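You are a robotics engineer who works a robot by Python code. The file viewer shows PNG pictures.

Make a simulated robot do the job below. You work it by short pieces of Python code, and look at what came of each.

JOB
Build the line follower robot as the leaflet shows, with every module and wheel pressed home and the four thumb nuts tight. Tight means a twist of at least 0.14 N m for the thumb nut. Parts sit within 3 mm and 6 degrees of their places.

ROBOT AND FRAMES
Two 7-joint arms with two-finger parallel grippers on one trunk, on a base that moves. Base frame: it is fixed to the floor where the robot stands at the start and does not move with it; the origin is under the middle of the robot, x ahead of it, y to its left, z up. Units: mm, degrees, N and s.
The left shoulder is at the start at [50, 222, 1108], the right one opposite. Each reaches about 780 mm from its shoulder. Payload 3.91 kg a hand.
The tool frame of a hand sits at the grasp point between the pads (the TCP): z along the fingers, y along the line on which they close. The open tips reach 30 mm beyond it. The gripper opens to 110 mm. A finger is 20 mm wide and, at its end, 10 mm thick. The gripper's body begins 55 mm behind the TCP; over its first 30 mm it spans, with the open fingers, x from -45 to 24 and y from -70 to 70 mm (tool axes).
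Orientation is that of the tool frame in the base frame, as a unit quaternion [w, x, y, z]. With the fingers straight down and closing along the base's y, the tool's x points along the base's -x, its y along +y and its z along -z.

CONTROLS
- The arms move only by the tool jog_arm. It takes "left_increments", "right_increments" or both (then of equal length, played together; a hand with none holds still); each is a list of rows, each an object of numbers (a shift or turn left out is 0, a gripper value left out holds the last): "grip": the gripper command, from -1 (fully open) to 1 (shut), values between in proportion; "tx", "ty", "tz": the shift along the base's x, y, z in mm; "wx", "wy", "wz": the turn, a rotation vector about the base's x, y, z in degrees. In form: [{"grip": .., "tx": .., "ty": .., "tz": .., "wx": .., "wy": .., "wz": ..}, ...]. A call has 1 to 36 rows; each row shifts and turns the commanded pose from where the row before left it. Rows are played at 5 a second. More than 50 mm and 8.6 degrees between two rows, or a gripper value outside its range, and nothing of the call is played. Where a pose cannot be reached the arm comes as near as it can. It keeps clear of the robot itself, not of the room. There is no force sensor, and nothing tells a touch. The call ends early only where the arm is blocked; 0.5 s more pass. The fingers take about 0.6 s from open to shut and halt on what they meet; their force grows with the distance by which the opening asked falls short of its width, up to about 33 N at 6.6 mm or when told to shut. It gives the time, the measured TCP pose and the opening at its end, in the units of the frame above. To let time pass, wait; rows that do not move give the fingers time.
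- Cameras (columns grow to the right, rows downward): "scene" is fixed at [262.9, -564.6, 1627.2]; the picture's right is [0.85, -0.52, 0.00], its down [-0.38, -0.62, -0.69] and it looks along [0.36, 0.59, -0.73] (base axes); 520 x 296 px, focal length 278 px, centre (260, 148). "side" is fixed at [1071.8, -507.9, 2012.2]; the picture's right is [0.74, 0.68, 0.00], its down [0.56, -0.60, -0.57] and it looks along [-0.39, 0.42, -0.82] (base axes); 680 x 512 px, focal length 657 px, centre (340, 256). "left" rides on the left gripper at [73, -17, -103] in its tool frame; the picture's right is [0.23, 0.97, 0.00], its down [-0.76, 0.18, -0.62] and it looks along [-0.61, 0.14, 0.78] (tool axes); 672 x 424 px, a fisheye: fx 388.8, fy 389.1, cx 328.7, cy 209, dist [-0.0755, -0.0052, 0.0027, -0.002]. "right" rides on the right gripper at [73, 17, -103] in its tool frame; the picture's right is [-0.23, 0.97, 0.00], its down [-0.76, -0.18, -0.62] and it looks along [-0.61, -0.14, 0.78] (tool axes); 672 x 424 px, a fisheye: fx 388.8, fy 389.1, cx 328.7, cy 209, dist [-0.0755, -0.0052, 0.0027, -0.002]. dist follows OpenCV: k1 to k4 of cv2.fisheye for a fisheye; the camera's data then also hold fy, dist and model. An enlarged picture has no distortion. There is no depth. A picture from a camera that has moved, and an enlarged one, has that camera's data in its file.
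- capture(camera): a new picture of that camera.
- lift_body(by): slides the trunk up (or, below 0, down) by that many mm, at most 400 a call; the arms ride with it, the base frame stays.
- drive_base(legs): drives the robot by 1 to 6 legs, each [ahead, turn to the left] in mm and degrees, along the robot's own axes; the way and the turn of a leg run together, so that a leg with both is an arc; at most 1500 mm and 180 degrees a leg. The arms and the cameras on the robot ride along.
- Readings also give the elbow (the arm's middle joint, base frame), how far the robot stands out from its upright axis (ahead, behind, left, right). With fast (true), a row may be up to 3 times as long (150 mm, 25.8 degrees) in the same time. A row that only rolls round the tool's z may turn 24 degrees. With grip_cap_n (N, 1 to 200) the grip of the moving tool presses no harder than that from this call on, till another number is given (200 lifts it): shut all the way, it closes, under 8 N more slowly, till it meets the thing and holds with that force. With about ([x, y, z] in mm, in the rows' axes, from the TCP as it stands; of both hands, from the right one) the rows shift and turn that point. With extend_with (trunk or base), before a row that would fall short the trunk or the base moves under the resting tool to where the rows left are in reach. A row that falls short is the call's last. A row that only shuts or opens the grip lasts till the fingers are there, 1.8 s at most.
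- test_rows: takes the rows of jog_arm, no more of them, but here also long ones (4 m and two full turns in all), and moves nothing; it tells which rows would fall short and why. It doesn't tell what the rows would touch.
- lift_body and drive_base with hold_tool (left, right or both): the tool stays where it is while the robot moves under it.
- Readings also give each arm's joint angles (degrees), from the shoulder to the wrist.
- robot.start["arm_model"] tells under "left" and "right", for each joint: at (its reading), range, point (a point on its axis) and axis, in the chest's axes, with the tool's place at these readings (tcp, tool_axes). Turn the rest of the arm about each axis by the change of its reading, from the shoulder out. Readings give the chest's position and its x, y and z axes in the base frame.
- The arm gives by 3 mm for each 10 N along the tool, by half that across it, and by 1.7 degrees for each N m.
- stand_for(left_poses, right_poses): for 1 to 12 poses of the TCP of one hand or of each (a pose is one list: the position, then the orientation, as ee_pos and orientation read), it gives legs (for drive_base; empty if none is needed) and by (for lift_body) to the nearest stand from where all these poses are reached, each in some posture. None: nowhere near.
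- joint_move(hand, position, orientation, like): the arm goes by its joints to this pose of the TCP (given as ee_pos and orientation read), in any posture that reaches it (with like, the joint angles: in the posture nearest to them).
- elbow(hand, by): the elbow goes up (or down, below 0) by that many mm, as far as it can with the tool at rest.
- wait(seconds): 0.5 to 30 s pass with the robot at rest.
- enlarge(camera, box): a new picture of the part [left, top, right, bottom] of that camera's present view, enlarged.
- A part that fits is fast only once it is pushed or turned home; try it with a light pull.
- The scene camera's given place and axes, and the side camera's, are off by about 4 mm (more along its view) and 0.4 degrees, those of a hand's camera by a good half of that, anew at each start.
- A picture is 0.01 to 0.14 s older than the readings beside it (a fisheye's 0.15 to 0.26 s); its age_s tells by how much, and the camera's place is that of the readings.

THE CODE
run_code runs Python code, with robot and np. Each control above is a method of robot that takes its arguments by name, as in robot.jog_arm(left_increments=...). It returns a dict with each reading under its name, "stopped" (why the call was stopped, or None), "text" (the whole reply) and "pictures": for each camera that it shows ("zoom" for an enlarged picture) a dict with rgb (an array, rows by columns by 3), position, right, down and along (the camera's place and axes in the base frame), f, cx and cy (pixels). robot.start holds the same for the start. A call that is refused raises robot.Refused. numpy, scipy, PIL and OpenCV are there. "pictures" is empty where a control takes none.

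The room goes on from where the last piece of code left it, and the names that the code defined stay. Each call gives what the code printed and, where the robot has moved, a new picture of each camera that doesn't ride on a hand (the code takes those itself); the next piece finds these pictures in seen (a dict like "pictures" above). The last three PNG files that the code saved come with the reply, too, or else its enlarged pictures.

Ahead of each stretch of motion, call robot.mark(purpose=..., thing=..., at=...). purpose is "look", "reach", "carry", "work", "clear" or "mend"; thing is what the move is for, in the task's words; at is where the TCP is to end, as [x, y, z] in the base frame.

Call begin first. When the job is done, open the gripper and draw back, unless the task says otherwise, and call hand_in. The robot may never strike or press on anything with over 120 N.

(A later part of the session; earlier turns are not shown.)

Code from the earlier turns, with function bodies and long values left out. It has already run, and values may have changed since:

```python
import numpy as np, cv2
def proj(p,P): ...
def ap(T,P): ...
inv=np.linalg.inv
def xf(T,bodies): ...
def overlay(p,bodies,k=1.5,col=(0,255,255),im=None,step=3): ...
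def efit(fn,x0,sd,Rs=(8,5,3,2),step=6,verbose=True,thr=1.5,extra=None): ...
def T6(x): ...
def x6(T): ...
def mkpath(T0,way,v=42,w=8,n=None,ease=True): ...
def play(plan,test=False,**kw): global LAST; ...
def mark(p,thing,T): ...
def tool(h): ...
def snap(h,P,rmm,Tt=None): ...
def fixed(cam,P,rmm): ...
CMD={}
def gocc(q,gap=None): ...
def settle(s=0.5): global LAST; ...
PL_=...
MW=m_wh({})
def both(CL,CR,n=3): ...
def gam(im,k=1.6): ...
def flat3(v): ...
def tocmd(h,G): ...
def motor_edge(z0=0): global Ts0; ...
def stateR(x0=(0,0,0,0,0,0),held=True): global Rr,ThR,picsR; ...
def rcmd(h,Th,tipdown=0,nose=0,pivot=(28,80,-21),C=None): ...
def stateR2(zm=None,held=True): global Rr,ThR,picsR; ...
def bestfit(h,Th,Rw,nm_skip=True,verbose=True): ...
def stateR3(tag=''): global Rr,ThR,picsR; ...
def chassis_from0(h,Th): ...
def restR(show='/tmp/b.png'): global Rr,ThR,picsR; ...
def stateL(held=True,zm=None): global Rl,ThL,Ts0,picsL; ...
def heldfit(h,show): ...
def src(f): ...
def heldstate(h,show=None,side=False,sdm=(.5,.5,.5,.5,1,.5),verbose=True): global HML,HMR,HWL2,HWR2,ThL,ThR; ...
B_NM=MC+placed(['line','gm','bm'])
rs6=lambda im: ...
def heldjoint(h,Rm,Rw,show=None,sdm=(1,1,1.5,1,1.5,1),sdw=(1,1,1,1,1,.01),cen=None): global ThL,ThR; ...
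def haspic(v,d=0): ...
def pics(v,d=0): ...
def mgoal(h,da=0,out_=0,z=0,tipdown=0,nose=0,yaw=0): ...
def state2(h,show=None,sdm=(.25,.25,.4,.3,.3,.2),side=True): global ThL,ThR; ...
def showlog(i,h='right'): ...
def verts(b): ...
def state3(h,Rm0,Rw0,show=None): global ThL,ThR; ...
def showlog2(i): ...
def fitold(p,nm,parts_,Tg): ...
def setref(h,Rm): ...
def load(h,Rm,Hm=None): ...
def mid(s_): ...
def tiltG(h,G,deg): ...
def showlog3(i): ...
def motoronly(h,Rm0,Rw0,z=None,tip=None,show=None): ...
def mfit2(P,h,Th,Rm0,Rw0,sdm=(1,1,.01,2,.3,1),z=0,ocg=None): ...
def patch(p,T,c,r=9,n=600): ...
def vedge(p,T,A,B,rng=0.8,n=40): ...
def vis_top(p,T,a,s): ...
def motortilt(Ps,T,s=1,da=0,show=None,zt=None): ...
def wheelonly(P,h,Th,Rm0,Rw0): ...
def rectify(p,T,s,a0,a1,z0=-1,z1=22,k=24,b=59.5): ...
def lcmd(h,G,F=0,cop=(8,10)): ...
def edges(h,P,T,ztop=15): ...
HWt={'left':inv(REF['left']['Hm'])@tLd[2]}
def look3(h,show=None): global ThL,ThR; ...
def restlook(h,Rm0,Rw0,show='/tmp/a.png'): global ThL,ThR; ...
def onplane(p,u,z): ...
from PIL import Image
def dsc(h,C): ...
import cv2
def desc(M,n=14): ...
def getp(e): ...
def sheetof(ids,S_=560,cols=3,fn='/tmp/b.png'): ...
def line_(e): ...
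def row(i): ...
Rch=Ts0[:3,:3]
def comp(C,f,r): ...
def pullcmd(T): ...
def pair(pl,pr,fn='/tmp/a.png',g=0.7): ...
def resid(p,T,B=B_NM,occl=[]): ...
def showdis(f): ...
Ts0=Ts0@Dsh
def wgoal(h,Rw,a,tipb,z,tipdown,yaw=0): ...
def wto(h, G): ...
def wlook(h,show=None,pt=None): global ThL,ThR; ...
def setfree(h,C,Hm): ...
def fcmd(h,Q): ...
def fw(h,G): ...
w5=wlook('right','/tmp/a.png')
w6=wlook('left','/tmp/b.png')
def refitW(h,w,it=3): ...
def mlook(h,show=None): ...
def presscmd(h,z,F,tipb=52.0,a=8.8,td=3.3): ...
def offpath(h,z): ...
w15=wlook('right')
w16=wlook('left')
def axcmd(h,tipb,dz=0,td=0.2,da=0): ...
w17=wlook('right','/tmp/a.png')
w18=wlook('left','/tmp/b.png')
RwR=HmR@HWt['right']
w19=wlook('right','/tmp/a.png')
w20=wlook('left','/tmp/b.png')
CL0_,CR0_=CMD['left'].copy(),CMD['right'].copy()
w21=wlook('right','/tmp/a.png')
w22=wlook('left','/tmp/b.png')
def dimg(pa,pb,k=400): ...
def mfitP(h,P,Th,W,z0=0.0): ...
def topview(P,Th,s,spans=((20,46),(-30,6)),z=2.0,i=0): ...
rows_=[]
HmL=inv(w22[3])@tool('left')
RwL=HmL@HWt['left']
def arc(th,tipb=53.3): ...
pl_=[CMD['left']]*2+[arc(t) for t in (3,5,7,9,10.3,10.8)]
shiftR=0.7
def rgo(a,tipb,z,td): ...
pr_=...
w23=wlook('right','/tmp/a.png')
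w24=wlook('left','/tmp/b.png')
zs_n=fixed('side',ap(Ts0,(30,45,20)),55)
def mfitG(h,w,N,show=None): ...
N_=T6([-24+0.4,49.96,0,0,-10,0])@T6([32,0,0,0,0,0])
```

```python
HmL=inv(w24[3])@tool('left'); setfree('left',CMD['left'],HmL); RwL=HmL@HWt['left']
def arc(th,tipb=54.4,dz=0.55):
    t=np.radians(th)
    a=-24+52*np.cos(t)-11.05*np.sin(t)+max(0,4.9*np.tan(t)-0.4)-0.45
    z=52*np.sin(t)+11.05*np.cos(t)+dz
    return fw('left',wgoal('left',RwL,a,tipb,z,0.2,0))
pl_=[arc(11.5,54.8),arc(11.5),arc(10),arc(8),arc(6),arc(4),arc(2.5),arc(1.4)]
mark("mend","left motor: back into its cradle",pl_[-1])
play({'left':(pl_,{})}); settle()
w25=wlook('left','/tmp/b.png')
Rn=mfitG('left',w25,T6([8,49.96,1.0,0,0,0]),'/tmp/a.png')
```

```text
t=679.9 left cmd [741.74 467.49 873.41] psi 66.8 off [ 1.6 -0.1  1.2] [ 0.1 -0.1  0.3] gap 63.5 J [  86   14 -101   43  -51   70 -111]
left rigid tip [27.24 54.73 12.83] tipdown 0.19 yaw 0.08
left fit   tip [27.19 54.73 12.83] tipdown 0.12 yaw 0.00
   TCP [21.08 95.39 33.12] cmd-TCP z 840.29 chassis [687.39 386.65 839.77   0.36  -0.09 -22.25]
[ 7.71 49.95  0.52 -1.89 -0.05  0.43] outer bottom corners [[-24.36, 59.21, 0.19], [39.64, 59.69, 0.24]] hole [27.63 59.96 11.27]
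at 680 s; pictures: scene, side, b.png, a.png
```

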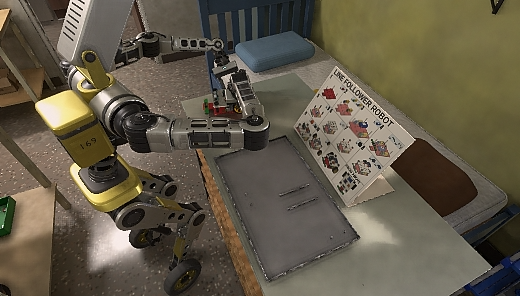

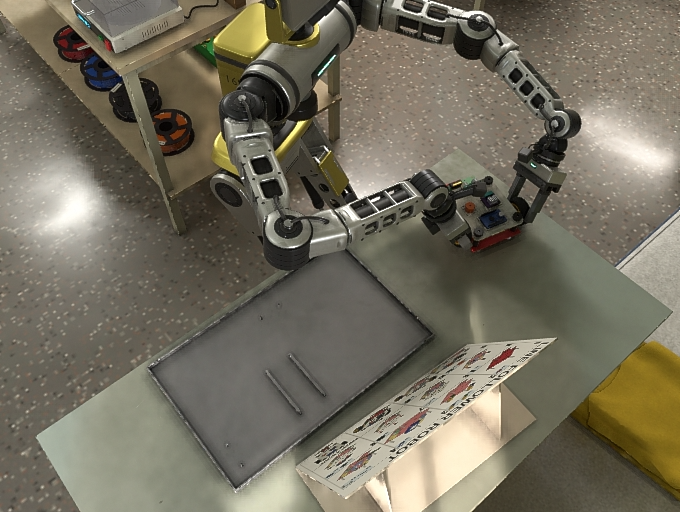

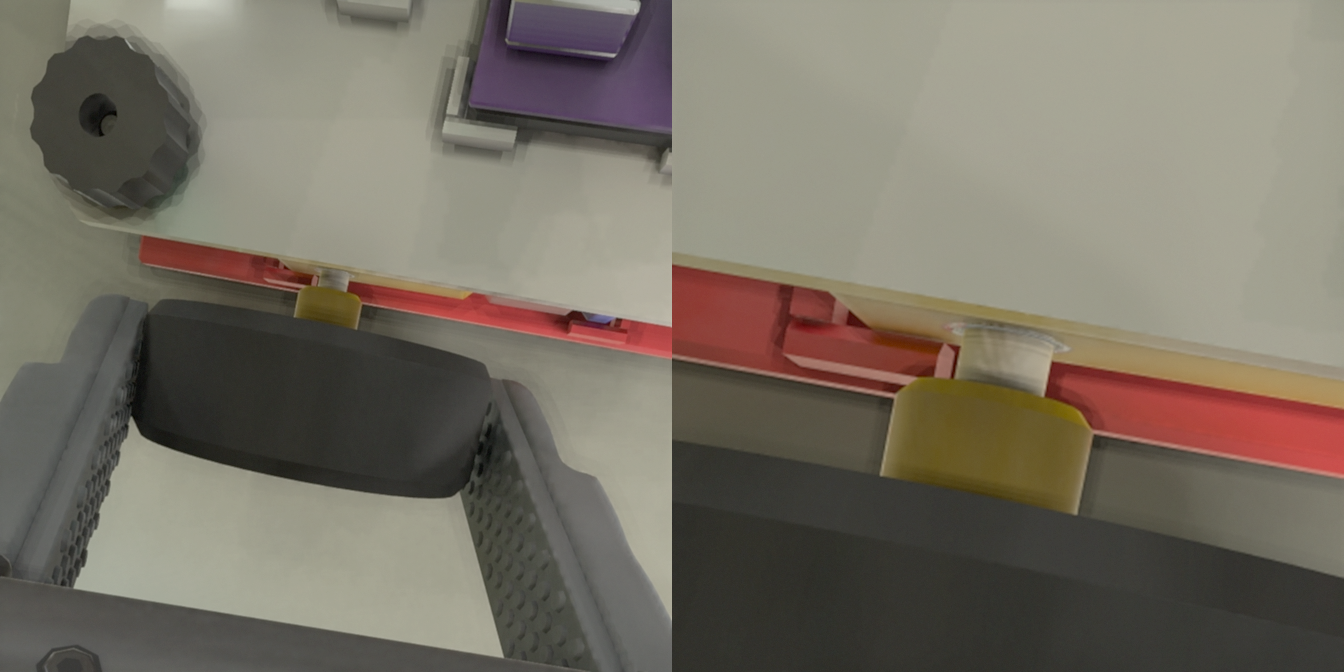

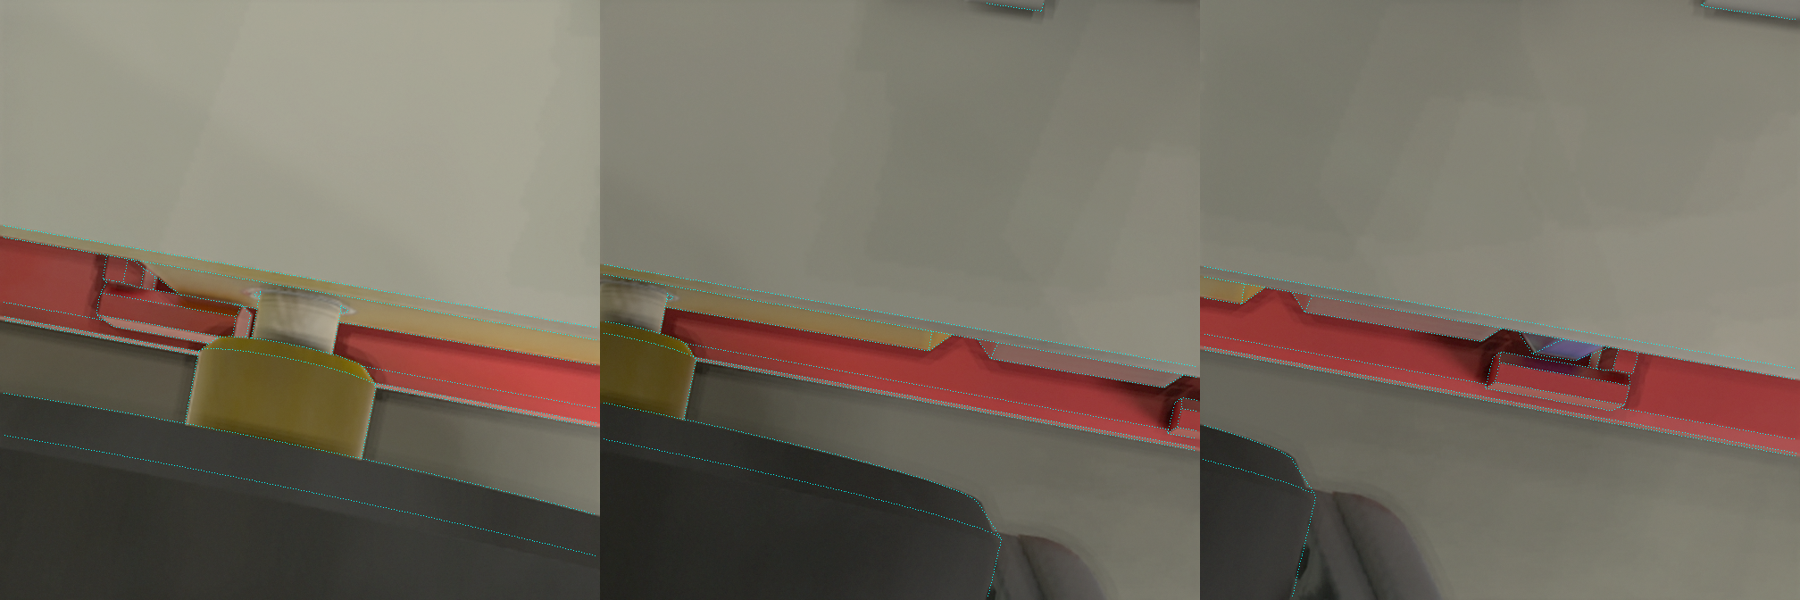

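```python
HmL=inv(w25[3])@tool('left'); setfree('left',CMD['left'],HmL); RwL=HmL@HWt['left']
def lgo(a,tipb,z,td): return fw('left',wgoal('left',RwL,a,tipb,z,td))
pl_=[lgo(27.3,57,12.8,0.2),lgo(27.3,62,12.8,0.2),lgo(25,66,15,0.6)]+list(mkpath(lgo(25,66,15,0.6),[lgo(8.5,65.5,27.3,3.2)],n=4))
mark("mend","left motor: stub to its top",pl_[-1])
play({'left':(pl_,{})}); settle()
w26=wlook('left','/tmp/b.png'); mL3=mlook('left')
Image.fromarray(np.vstack([topview(w[2],w[3],1) for w in (w6,w16,w26)])).save('/tmp/a.png')
```

```text
t=682.1 left cmd [728.03 483.55 889.88] psi 65.8 off [0.2 0.3 1.3] [-0.2  0.1  0.5] gap 63.5 J [  90   19 -103   53  -54   68 -107]
left rigid tip [ 8.67 65.34 27.32] tipdown 2.92 yaw 0.10
left fit   tip [ 8.63 65.34 27.28] tipdown 2.83 yaw 0.01
   TCP [  2.49 104.98  49.52] cmd-TCP z 840.36 chassis [687.29 386.93 839.88   0.37  -0.02 -22.24]
left motor da -0.38 out 0.43 z 1.39 | roll out -1.66 pitch -0.06 yaw 0.13
   edges: rear 38.62 front -23.33 lower 1.75 -> middle 7.31 out(5mm) 0.35 lean out 2.72 nose 5.14
at 683 s; pictures: scene, side, b.png, a.png
```

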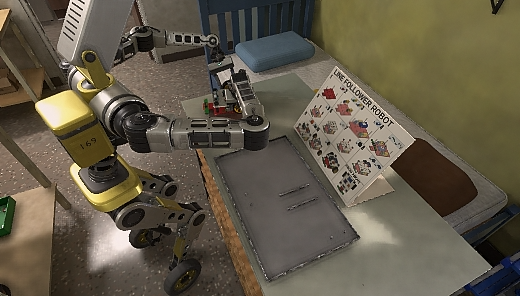

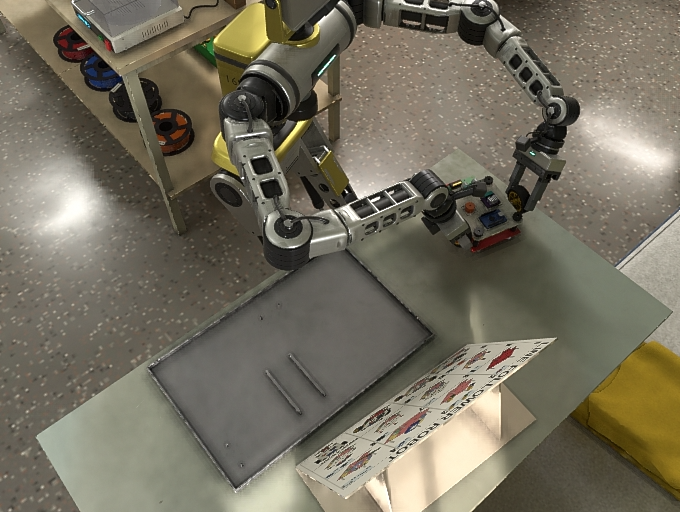

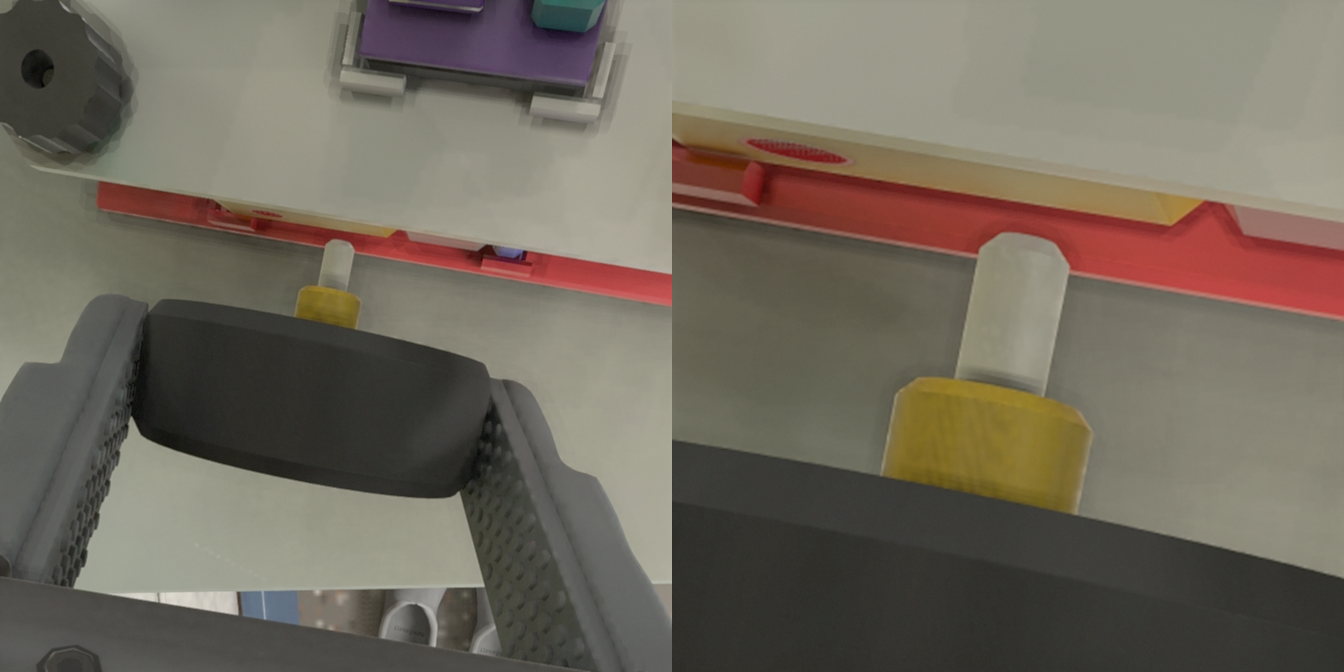

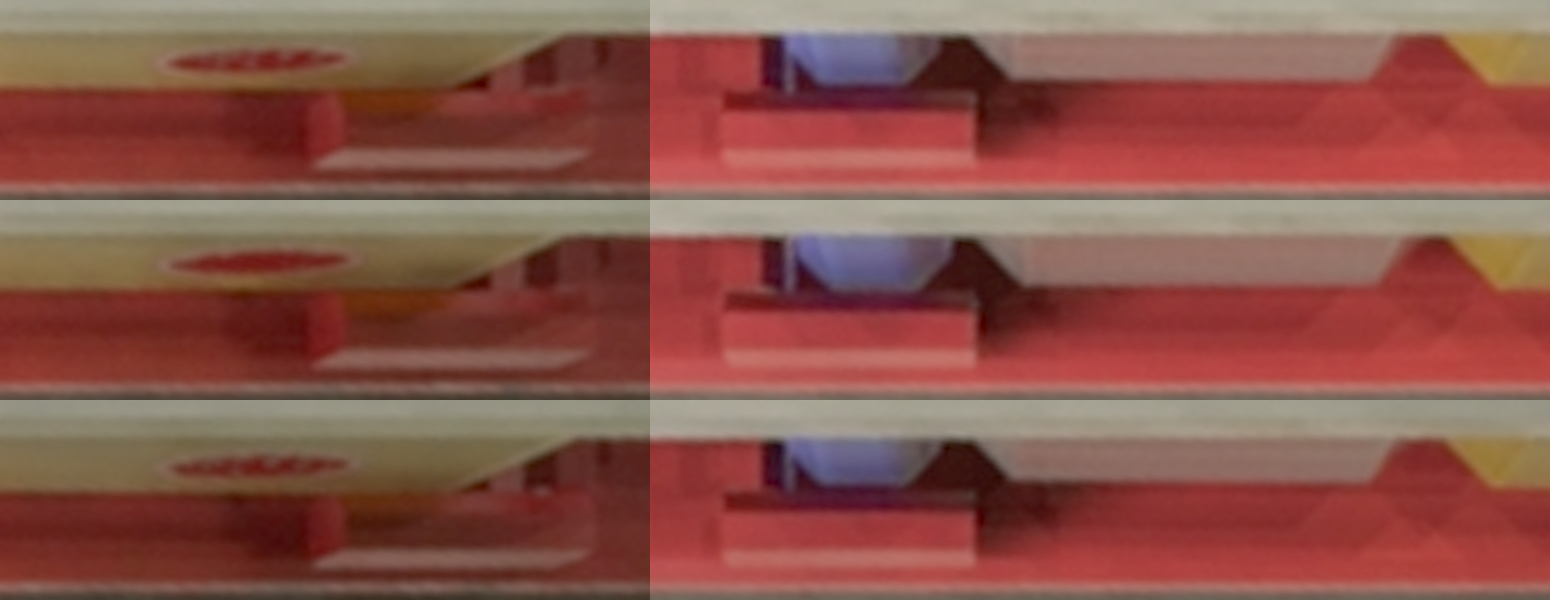

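```python
HmL=inv(w26[3])@tool('left'); setfree('left',CMD['left'],HmL); RwL=HmL@HWt['left']
HmR=inv(w23[3])@tool('right'); setfree('right',CMD['right'],HmR); RwR=HmR@HWt['right']
pl_=list(mkpath(CMD['left'],[lgo(8.5,61,27.7,3.2),lgo(8.5,52.0,27.7,3.2)],n=5))
mark("mend","left motor: stub over its top",pl_[-1])
play({'left':(pl_,{}),'right':(list(mkpath(CMD['right'],[fw('right',wgoal('right',RwR,39,56.5,42.7,3.5))],n=5)),{})}); settle()
w27=wlook('left'); w28=wlook('right')
```

```text
t=683.9 left cmd [722.81 471.18 890.41] psi 65.6 off [ 0.9 -1.2 -0.3] [ 0.1 -0.1  0.4] gap 63.5 J [  90   20 -103   57  -55   66 -104]
 t=683.9 right cmd [686.47 281.83 903.76] psi -112.9 off [-0.9  1.1 -1.1] [-0.5 -0.4  0.3] gap 63.2 J [ 85  46 -91 105 -98  59   7]
left rigid tip [ 7.96 51.52 27.4 ] tipdown 3.65 yaw 0.04
left fit   tip [ 7.87 51.4  27.55] tipdown 3.34 yaw -0.12
   TCP [ 1.86 90.88 50.12] cmd-TCP z 840.30 chassis [687.19 386.96 839.32   0.11  -0.05 -22.34]
right rigid tip [ 38.74 -55.65  42.43] tipdown 3.54 yaw 0.06
right fit   tip [ 38.74 -55.63  42.47] tipdown 3.48 yaw 0.08
   TCP [ 38.67 -98.26  63.71] cmd-TCP z 840.05 chassis [687.12 388.67 839.71   0.28  -0.08 -22.16]
at 684 s; pictures: scene, side, 2739_zoom.png, 2740_zoom.png, 2741_zoom.png
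```

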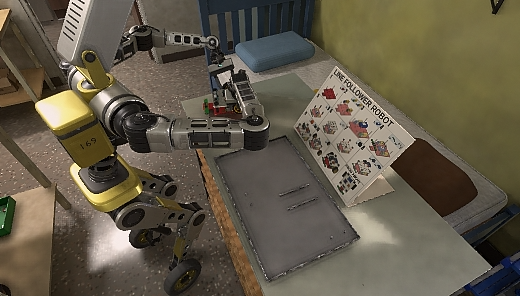

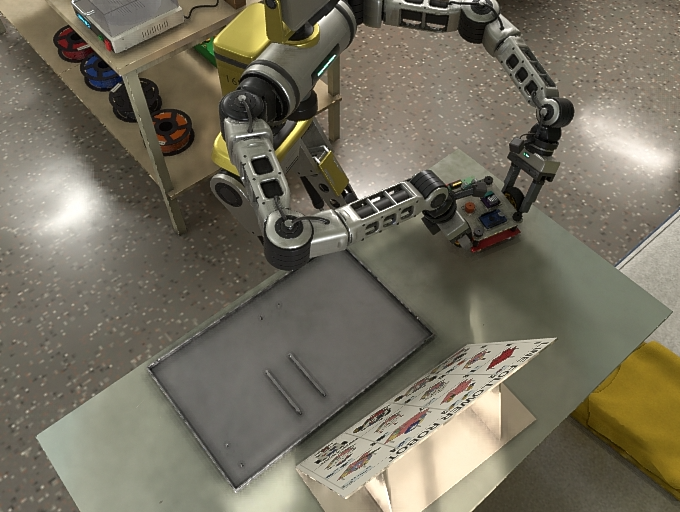

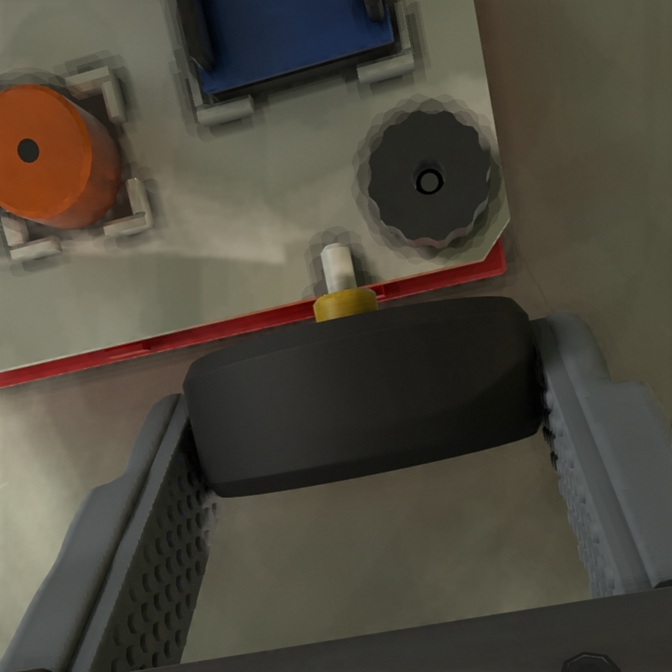

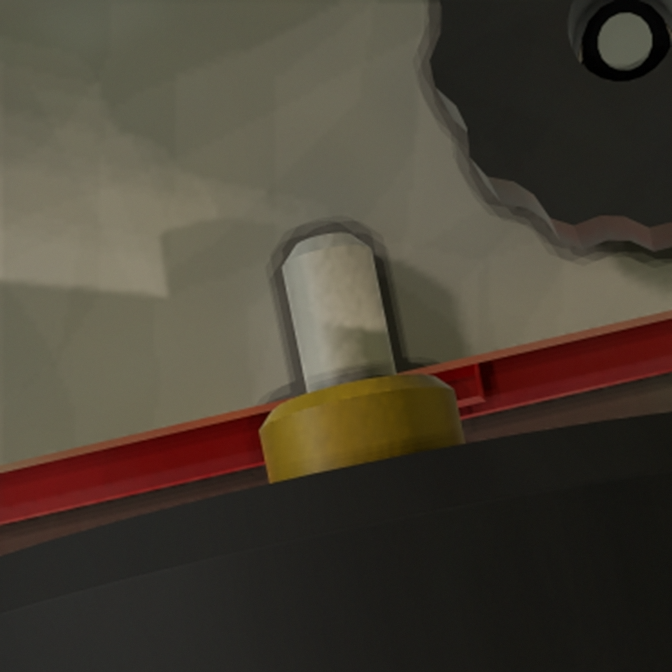

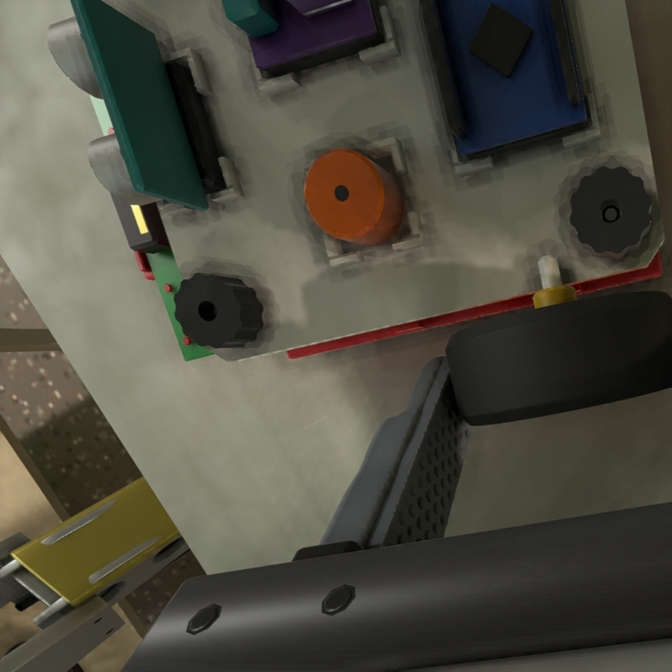

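```python
HmL=inv(w27[3])@tool('left'); setfree('left',CMD['left'],HmL); RwL=HmL@HWt['left']
HmR=inv(w28[3])@tool('right'); setfree('right',CMD['right'],HmR); RwR=HmR@HWt['right']
def stage(FL,z,FR):
    return presscmd('left',z,FL,51.6+0.04*FL,8.2,3.5), presscmd('right',42.0,FR,55.8+0.04*FR,38.8,3.5)
mark("work","left motor: press home",stage(19,25.3,10)[0])
import matplotlib
def quiet(h):
    w=wlook(h); return w
for FL,z,FR in ((7,26.3,4),(13,25.7,7)):
    both(*stage(FL,z,FR),3); w29=wlook('left'); 
w30=wlook('right')
Image.fromarray(gam(w29[2][1]['rgb'],1.5)).resize((336,336)).save('/tmp/a.png')
```

```text
Traceback (most recent call last):
  File "code400", line 6, in <module>
    import matplotlib
ModuleNotFoundError: No module named 'matplotlib'
at 684 s; pictures: none, as the robot has not moved
```

```python
for FL,z,FR in ((7,26.3,4),(13,25.7,7)):
    both(*stage(FL,z,FR),3); w29=wlook('left'); 
w30=wlook('right')
Image.fromarray(gam(w29[2][1]['rgb'],1.5)).resize((336,336)).save('/tmp/a.png')
```

```text
t=685.3 left cmd [723.3  471.02 887.37] psi 65.5 off [ 1.3 -0.6  2.2] [-0.4 -0.1  0.5] gap 63.5 J [  90   20 -103   56  -55   65 -104]
 t=685.3 right cmd [686.55 281.72 902.24] psi -112.8 off [-0.7  1.   0.3] [-0.1 -0.6  0.3] gap 63.2 J [ 85  46 -91 105 -98  59   7]
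left rigid tip [ 8.76 50.89 26.25] tipdown 3.41 yaw 0.11
left fit   tip [ 8.65 50.77 26.44] tipdown 3.08 yaw -0.06
   TCP [ 2.54 90.34 48.79] cmd-TCP z 838.59 chassis [687.21 386.55 839.66   0.07  -0.09 -22.26]
 t=686.7 left cmd [723.46 470.86 885.2 ] psi 65.4 off [-0.5 -1.2  2.8] [-0.4  0.   0.2] gap 63.5 J [  90   19 -103   56  -55   66 -105]
 t=686.7 right cmd [686.57 281.78 901.43] psi -112.8 off [-0.8  0.9  1. ] [ 0.2 -0.7  0.3] gap 63.2 J [ 85  46 -91 105 -98  59   7]
left rigid tip [ 8.52 50.75 25.22] tipdown 3.57 yaw -0.39
left fit   tip [ 8.41 50.63 25.41] tipdown 3.23 yaw -0.57
   TCP [ 2.7  90.19 47.88] cmd-TCP z 837.32 chassis [686.86 386.9  840.06   0.13  -0.06 -22.32]
right rigid tip [ 39.01 -55.61  42.35] tipdown 3.28 yaw 0.10
right fit   tip [ 39.   -55.59  42.4 ] tipdown 3.19 yaw 0.11
   TCP [ 38.88 -98.32  63.44] cmd-TCP z 837.99 chassis [687.1  388.62 839.45   0.31  -0.04 -22.12]
at 687 s; pictures: scene, side, a.png
```

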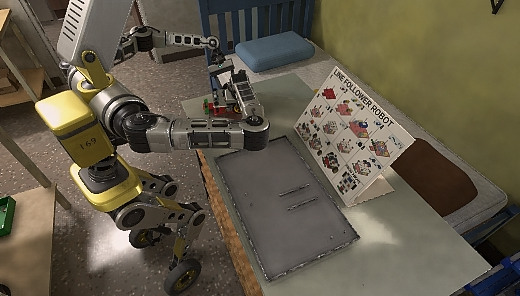

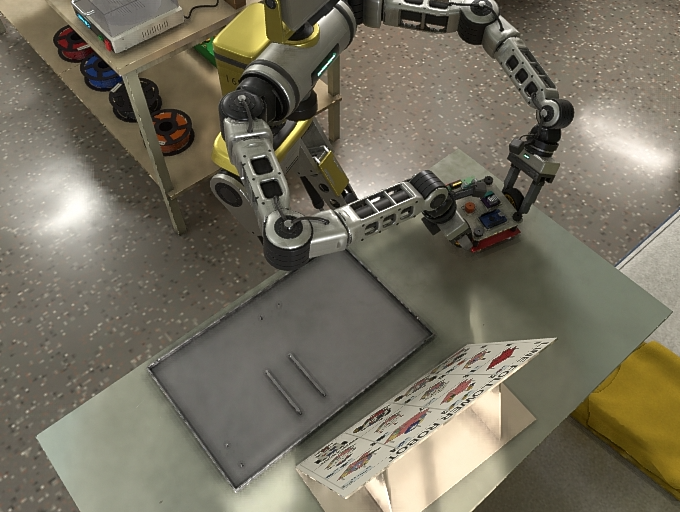

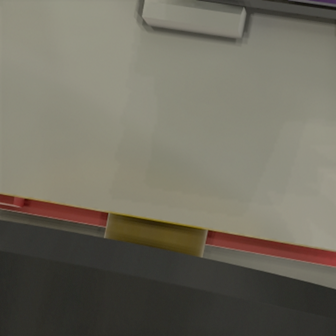

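```python
CLs,CRs_=CMD['left'].copy(),CMD['right'].copy()
def vert(C,dz,db=0):
    D=C.copy(); D[:3,3]+=Rch@np.array([0,db,dz]); return D
both(vert(CLs,-2.6,0.2),vert(CRs_,-1.2),3)
w31=wlook('left')
pl_=[vert(CLs,-1.2,0.1),vert(CLs,0.3),vert(CLs,1.8),vert(CLs,3.2,0.1),vert(CLs,4.6,0.3),vert(CLs,5.2,1.5),vert(CLs,5.2,8),lgo(9,66,27.2,3.2)]
pr_=[vert(CRs_,-0.5),vert(CRs_,0.3),vert(CRs_,1.2),vert(CRs_,2.0),vert(CRs_,3.0),vert(CRs_,3.6),vert(CRs_,3.6),vert(CRs_,3.6)]
mark("clear","left motor",pl_[-1])
play({'left':(pl_,{}),'right':(pr_,{})}); settle()
w32=wlook('left'); mL4=mlook('left'); mfitP('left',w32[2],w32[3],w32[3]@w32[0])
Image.fromarray(np.vstack([topview(w[2],w[3],1) for w in (w26,w16,w32)])).save('/tmp/a.png')
```

```text
t=687.9 left cmd [723.55 471.04 882.6 ] psi 65.4 off [-1.1 -1.   5.2] [-0.6 -0.2  0.3] gap 63.5 J [  90   20 -103   56  -55   66 -105]
 t=687.9 right cmd [686.58 281.78 900.23] psi -112.8 off [-0.9  1.   2.1] [ 0.2 -0.7  0.2] gap 63.2 J [ 85  46 -91 105 -98  59   7]
left rigid tip [ 8.25 50.69 25.14] tipdown 3.43 yaw -0.25
left fit   tip [ 8.15 50.58 25.31] tipdown 3.10 yaw -0.42
   TCP [ 2.27 90.17 47.68] cmd-TCP z 834.91 chassis [686.52 386.44 839.78   0.04  -0.03 -22.28]
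 t=690.5 left cmd [729.4  484.32 889.96] psi 65.7 off [-0.2  1.  -0.5] [-0.3 -0.1  0.3] gap 63.5 J [  89   19 -102   52  -54   68 -108]
 t=690.5 right cmd [686.54 281.78 905.03] psi -112.8 off [-0.5  0.4 -0.4] [-0.3 -0.5  0.3] gap 63.2 J [ 85  46 -91 105 -98  60   7]
left rigid tip [ 8.54 66.15 28.04] tipdown 2.72 yaw -0.26
left fit   tip [ 8.49 66.15 28.02] tipdown 2.58 yaw -0.39
   TCP [  2.56 105.9   50.08] cmd-TCP z 839.87 chassis [687.53 387.15 838.75   0.34  -0.03 -22.22]
left motor da -0.07 out 0.16 z 0.29 | roll out 0.17 pitch -0.25 yaw -0.22
   edges: rear 38.12 front -23.22 lower 1.60 -> middle 7.35 out(5mm) 0.10 lean out 2.43 nose 4.19
left motor da -0.09 out -0.01 z -0.01 | roll out 1.41 pitch -0.34 yaw -0.03
at 691 s; pictures: scene, side, a.png
```

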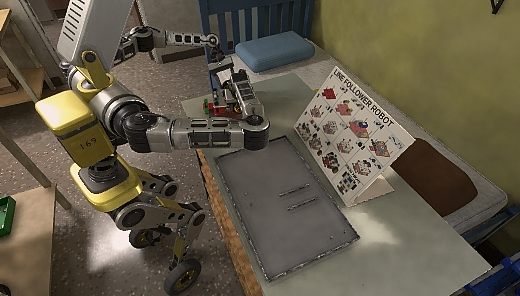

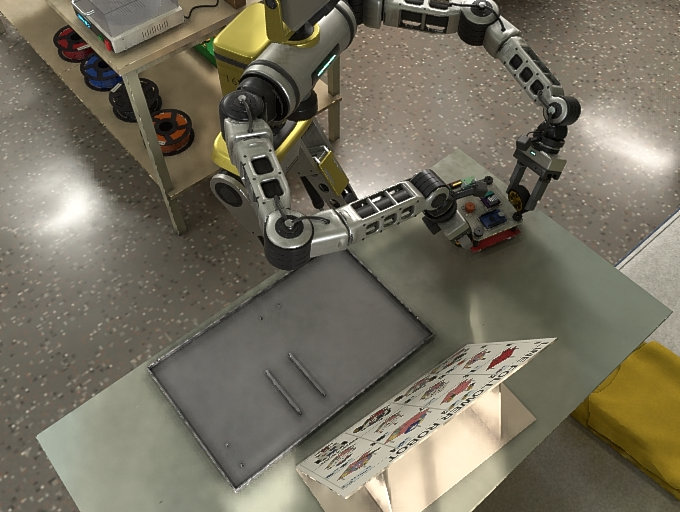

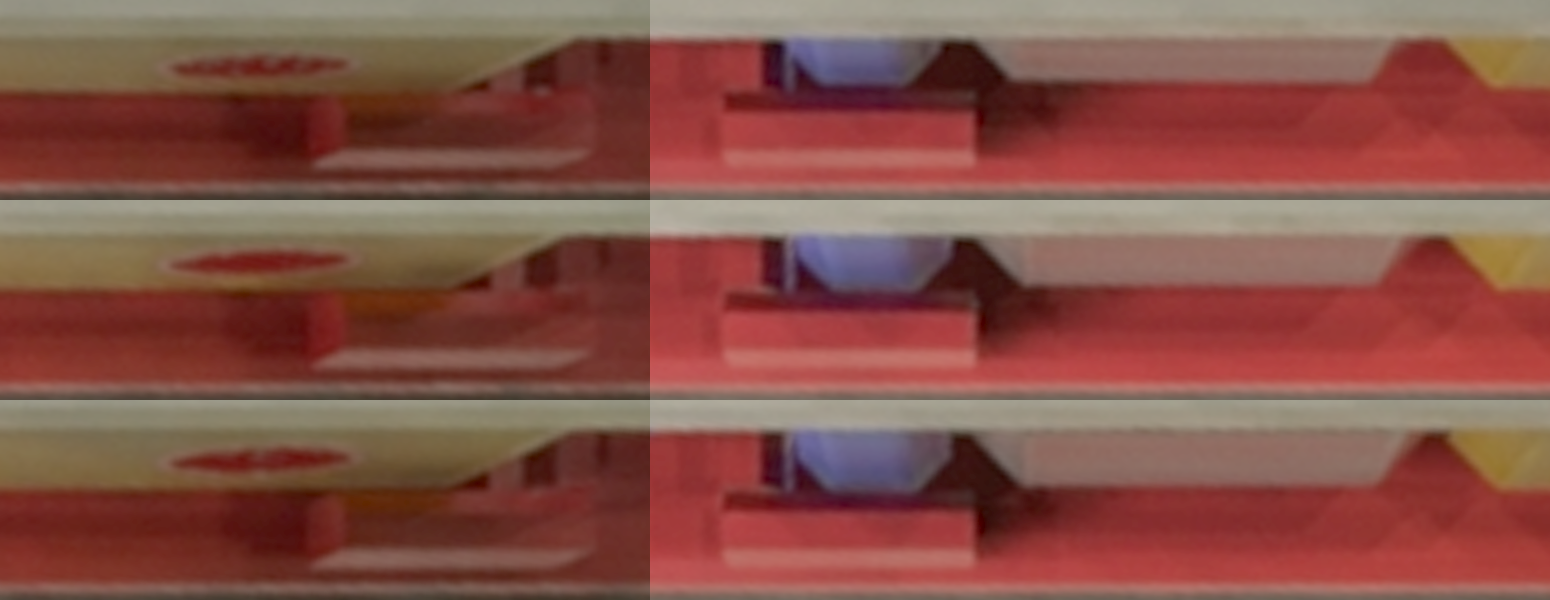

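```python
HmL=inv(w32[3])@tool('left'); setfree('left',CMD['left'],HmL); RwL=HmL@HWt['left']
AX={'left':(27.45,11.55),'right':(27.95,11.55)}
def rgo(a,tipb,z,td): return fw('right',wgoal('right',RwR,a,tipb,z,td))
pr_=[rgo(39,62,44,3.5),rgo(38,68,41,3.2),rgo(34,69,30,2.2),rgo(30,68,18,1.0),rgo(28.2,65,13,0.4),rgo(28,63,12.0,0.2),rgo(28,62.3,11.8,0.2)]
pl_=list(mkpath(CMD['left'],[axcmd('left',65.5,2,0.5,-2),axcmd('left',61.5,0.2)],n=7))
mark("carry","wheels",pl_[-1])
play({'left':(pl_,{}),'right':(pr_,{})}); settle()
w33=wlook('right','/tmp/a.png'); w34=wlook('left','/tmp/b.png')
mfitP('left',w34[2],w34[3],w34[3]@w34[0]); mfitP('right',w33[2],w33[3],w33[3]@w33[0])
```

```text
t=693.0 left cmd [745.41 473.71 872.03] psi 66.7 off [-0.1 -2.3  1. ] [-0.1 -0.1  0.1] gap 63.5 J [  86   13 -100   40  -52   71 -112]
 t=693.0 right cmd [673.86 278.69 870.52] psi -112.8 off [-1.4 -0.8  0.3] [-0.5 -0.4  0.4] gap 63.2 J [  81   48  -94  108 -104   52    9]
right rigid tip [ 28.67 -63.12  12.46] tipdown 0.15 yaw -0.02
right fit   tip [ 28.68 -63.1   12.6 ] tipdown 0.04 yaw 0.01
   TCP [  28.69 -106.92   31.18] cmd-TCP z 839.33 chassis [686.41 388.72 839.76   0.21  -0.12 -22.1 ]
left rigid tip [28.19 60.84 11.93] tipdown 0.41 yaw -0.04
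left fit   tip [28.12 60.85 11.94] tipdown 0.30 yaw -0.16
   TCP [ 22.11 101.43  32.38] cmd-TCP z 839.65 chassis [686.64 386.45 839.44   0.31  -0.08 -22.29]
left motor da -0.14 out -0.06 z -0.47 | roll out 0.56 pitch -0.21 yaw -0.01
right motor da -0.02 out 0.04 z -0.18 | roll out -0.27 pitch -0.17 yaw -0.06
at 693 s; pictures: scene, side, a.png, b.png
```

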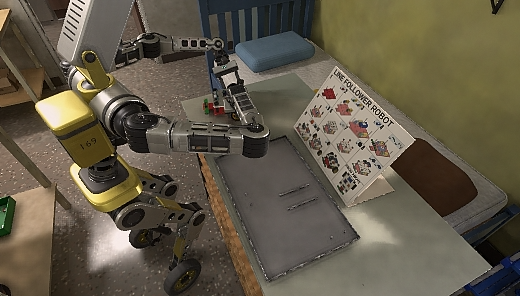

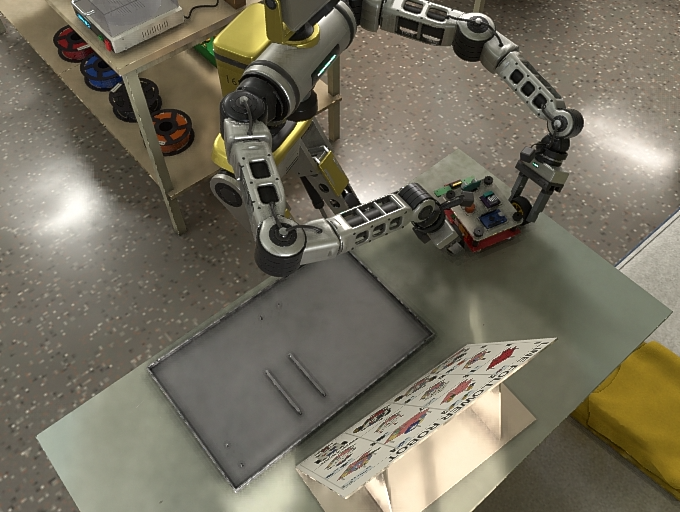

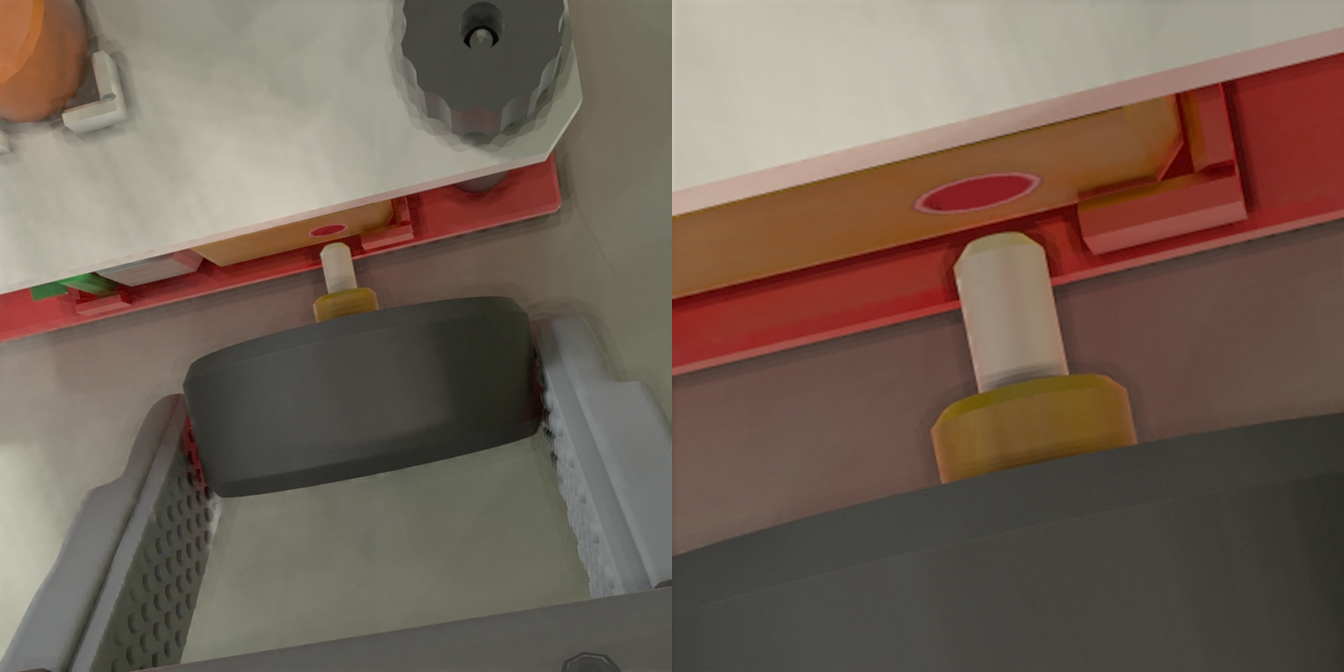

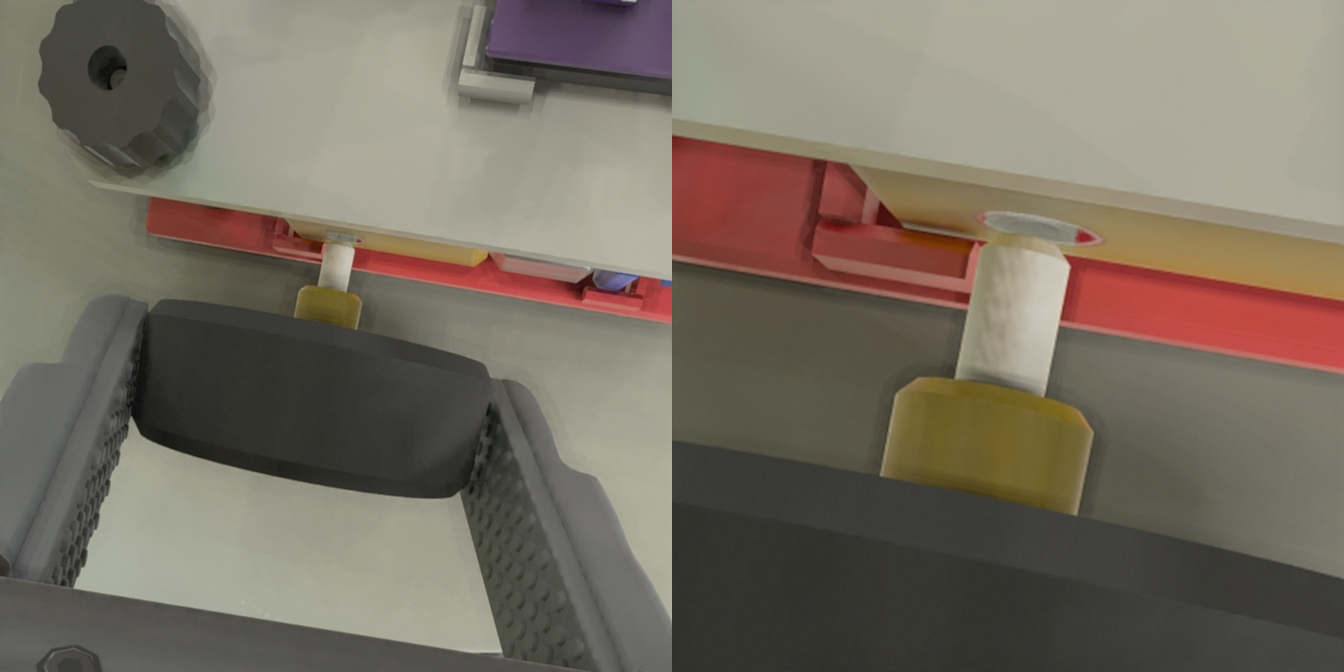

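```python
HmL=inv(w34[3])@tool('left'); setfree('left',CMD['left'],HmL); RwL=HmL@HWt['left']
AX['left']=(27.3,11.6)
pl_=[axcmd('left',60.8,0,0.3),axcmd('left',60.2,0,0.3),axcmd('left',59.2,0,0.3),axcmd('left',58.1,0,0.3),axcmd('left',57.0,0,0.3)]
mark("carry","left wheel",pl_[-1])
play({'left':(pl_,{})}); settle()
w35=wlook('left','/tmp/b.png'); mfitP('left',w35[2],w35[3],w35[3]@w35[0])
w36=wlook('right')
Image.fromarray(np.vstack([topview(w[2],w[3],1) for w in (w34,w35,w20)])).save('/tmp/a.png')
```

```text
t=694.6 left cmd [743.11 470.54 871.6 ] psi 66.8 off [0.5 0.4 0.5] [ 0.3 -0.1  0.2] gap 63.5 J [  86   13 -100   42  -52   70 -112]
left rigid tip [27.17 58.17 11.79] tipdown 0.44 yaw -0.00
left fit   tip [27.09 58.18 11.84] tipdown 0.33 yaw -0.12
   TCP [21.04 98.74 32.25] cmd-TCP z 839.35 chassis [687.   386.73 839.55   0.35  -0.03 -22.19]
left motor da -0.13 out 0.10 z 0.18 | roll out -0.38 pitch 0.44 yaw -0.13
right rigid tip [ 28.48 -62.65  12.39] tipdown 0.24 yaw -0.02
right fit   tip [ 28.49 -62.63  12.54] tipdown 0.15 yaw 0.02
   TCP [  28.52 -106.41   31.19] cmd-TCP z 839.33 chassis [686.9  388.65 840.7    0.26  -0.17 -22.16]
at 695 s; pictures: scene, side, b.png, a.png
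```

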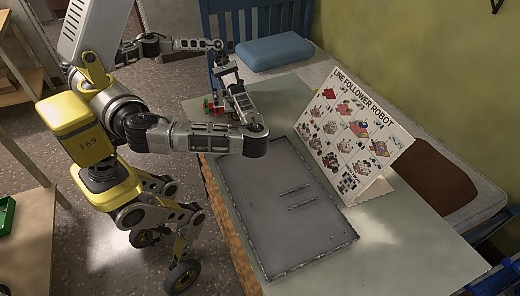

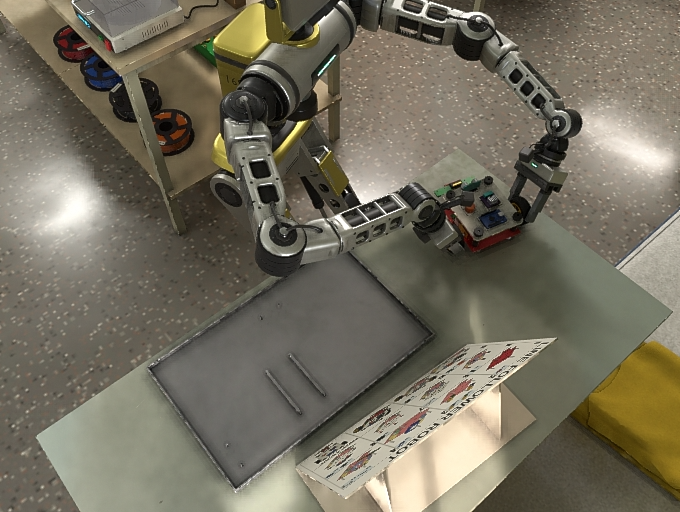

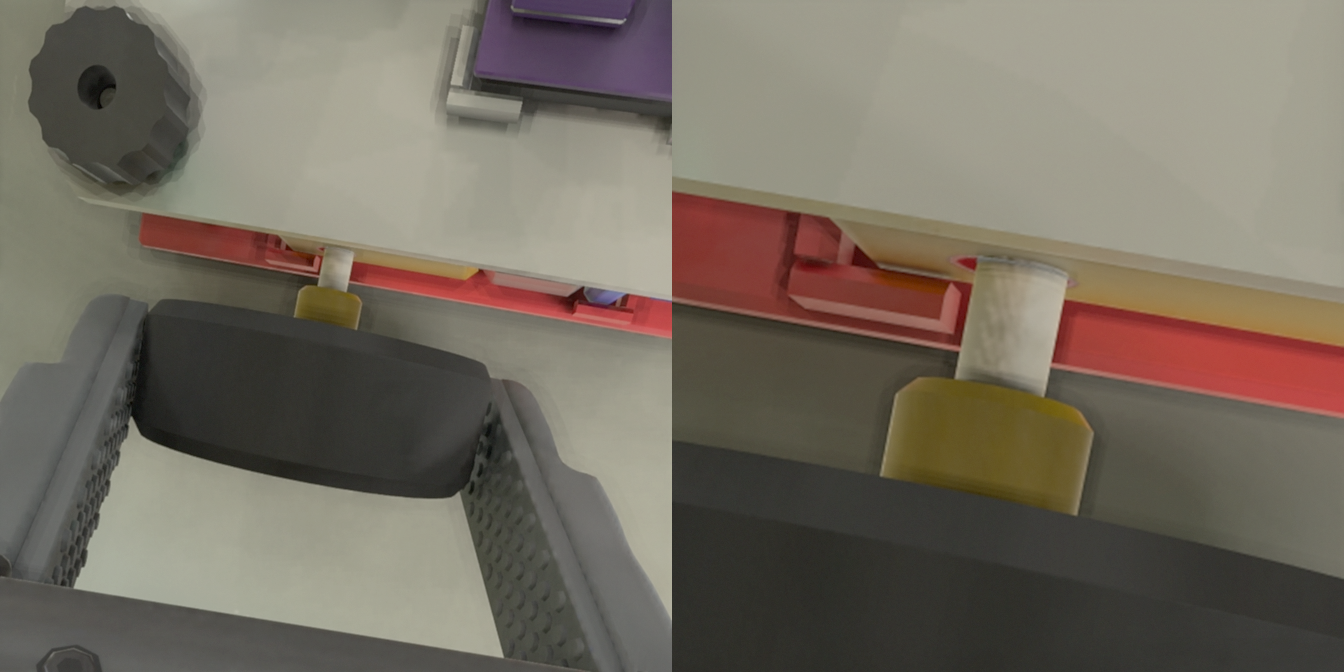

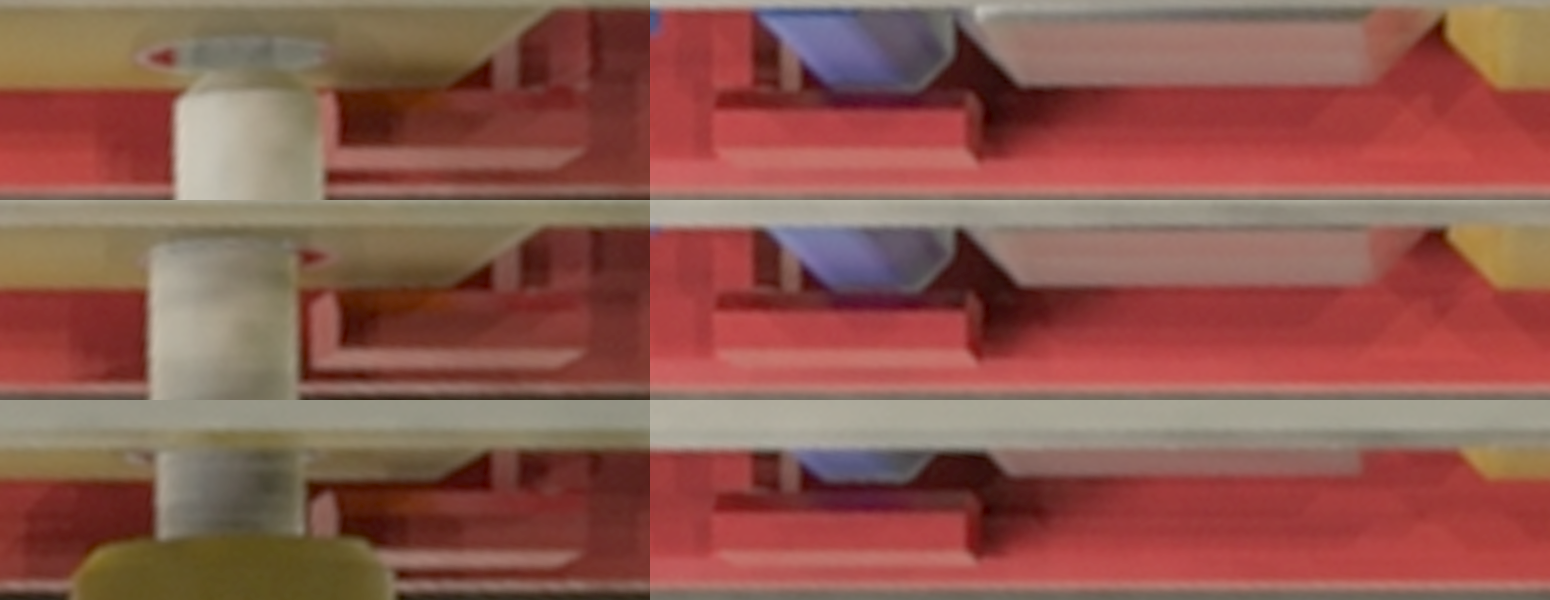

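```python
C_=CMD['left'].copy()
def sh(C,da=0,db=0,dz=0):
    D=C.copy(); D[:3,3]+=Rch@np.array([da,db,dz]); return D
pl_=[sh(C_,0.55,0.2,-0.1),sh(C_,0.6,0,-0.1),sh(C_,0.6,-0.8,-0.1),sh(C_,0.6,-1.6,-0.1),sh(C_,0.6,-2.2,-0.1)]
mark("carry","left wheel",pl_[-1])
play({'left':(pl_,{})}); settle()
w37=wlook('left','/tmp/b.png'); mfitP('left',w37[2],w37[3],w37[3]@w37[0])
w38=wlook('right')
Image.fromarray(np.vstack([topview(w[2],w[3],1) for w in (w35,w37,w20)])).save('/tmp/a.png')
```

```text
t=696.5 left cmd [742.83 468.28 871.5 ] psi 66.8 off [ 0.6 -0.1  1.2] [ 0.  -0.1  0.2] gap 63.5 J [  86   14 -100   42  -52   70 -111]
left rigid tip [27.51 55.09 11.82] tipdown 0.41 yaw -0.01
left fit   tip [27.43 55.1  11.84] tipdown 0.31 yaw -0.13
   TCP [21.4  95.68 32.26] cmd-TCP z 839.24 chassis [687.13 387.24 840.05   0.32  -0.06 -22.27]
left motor da -0.18 out 0.03 z -0.12 | roll out 0.09 pitch 0.18 yaw -0.07
right rigid tip [ 28.44 -62.18  12.5 ] tipdown 0.12 yaw -0.07
right fit   tip [ 28.45 -62.17  12.6 ] tipdown 0.03 yaw -0.04
   TCP [  28.53 -105.99   31.2 ] cmd-TCP z 839.32 chassis [687.34 388.88 840.8    0.27  -0.14 -22.15]
at 697 s; pictures: scene, side, b.png, a.png
```

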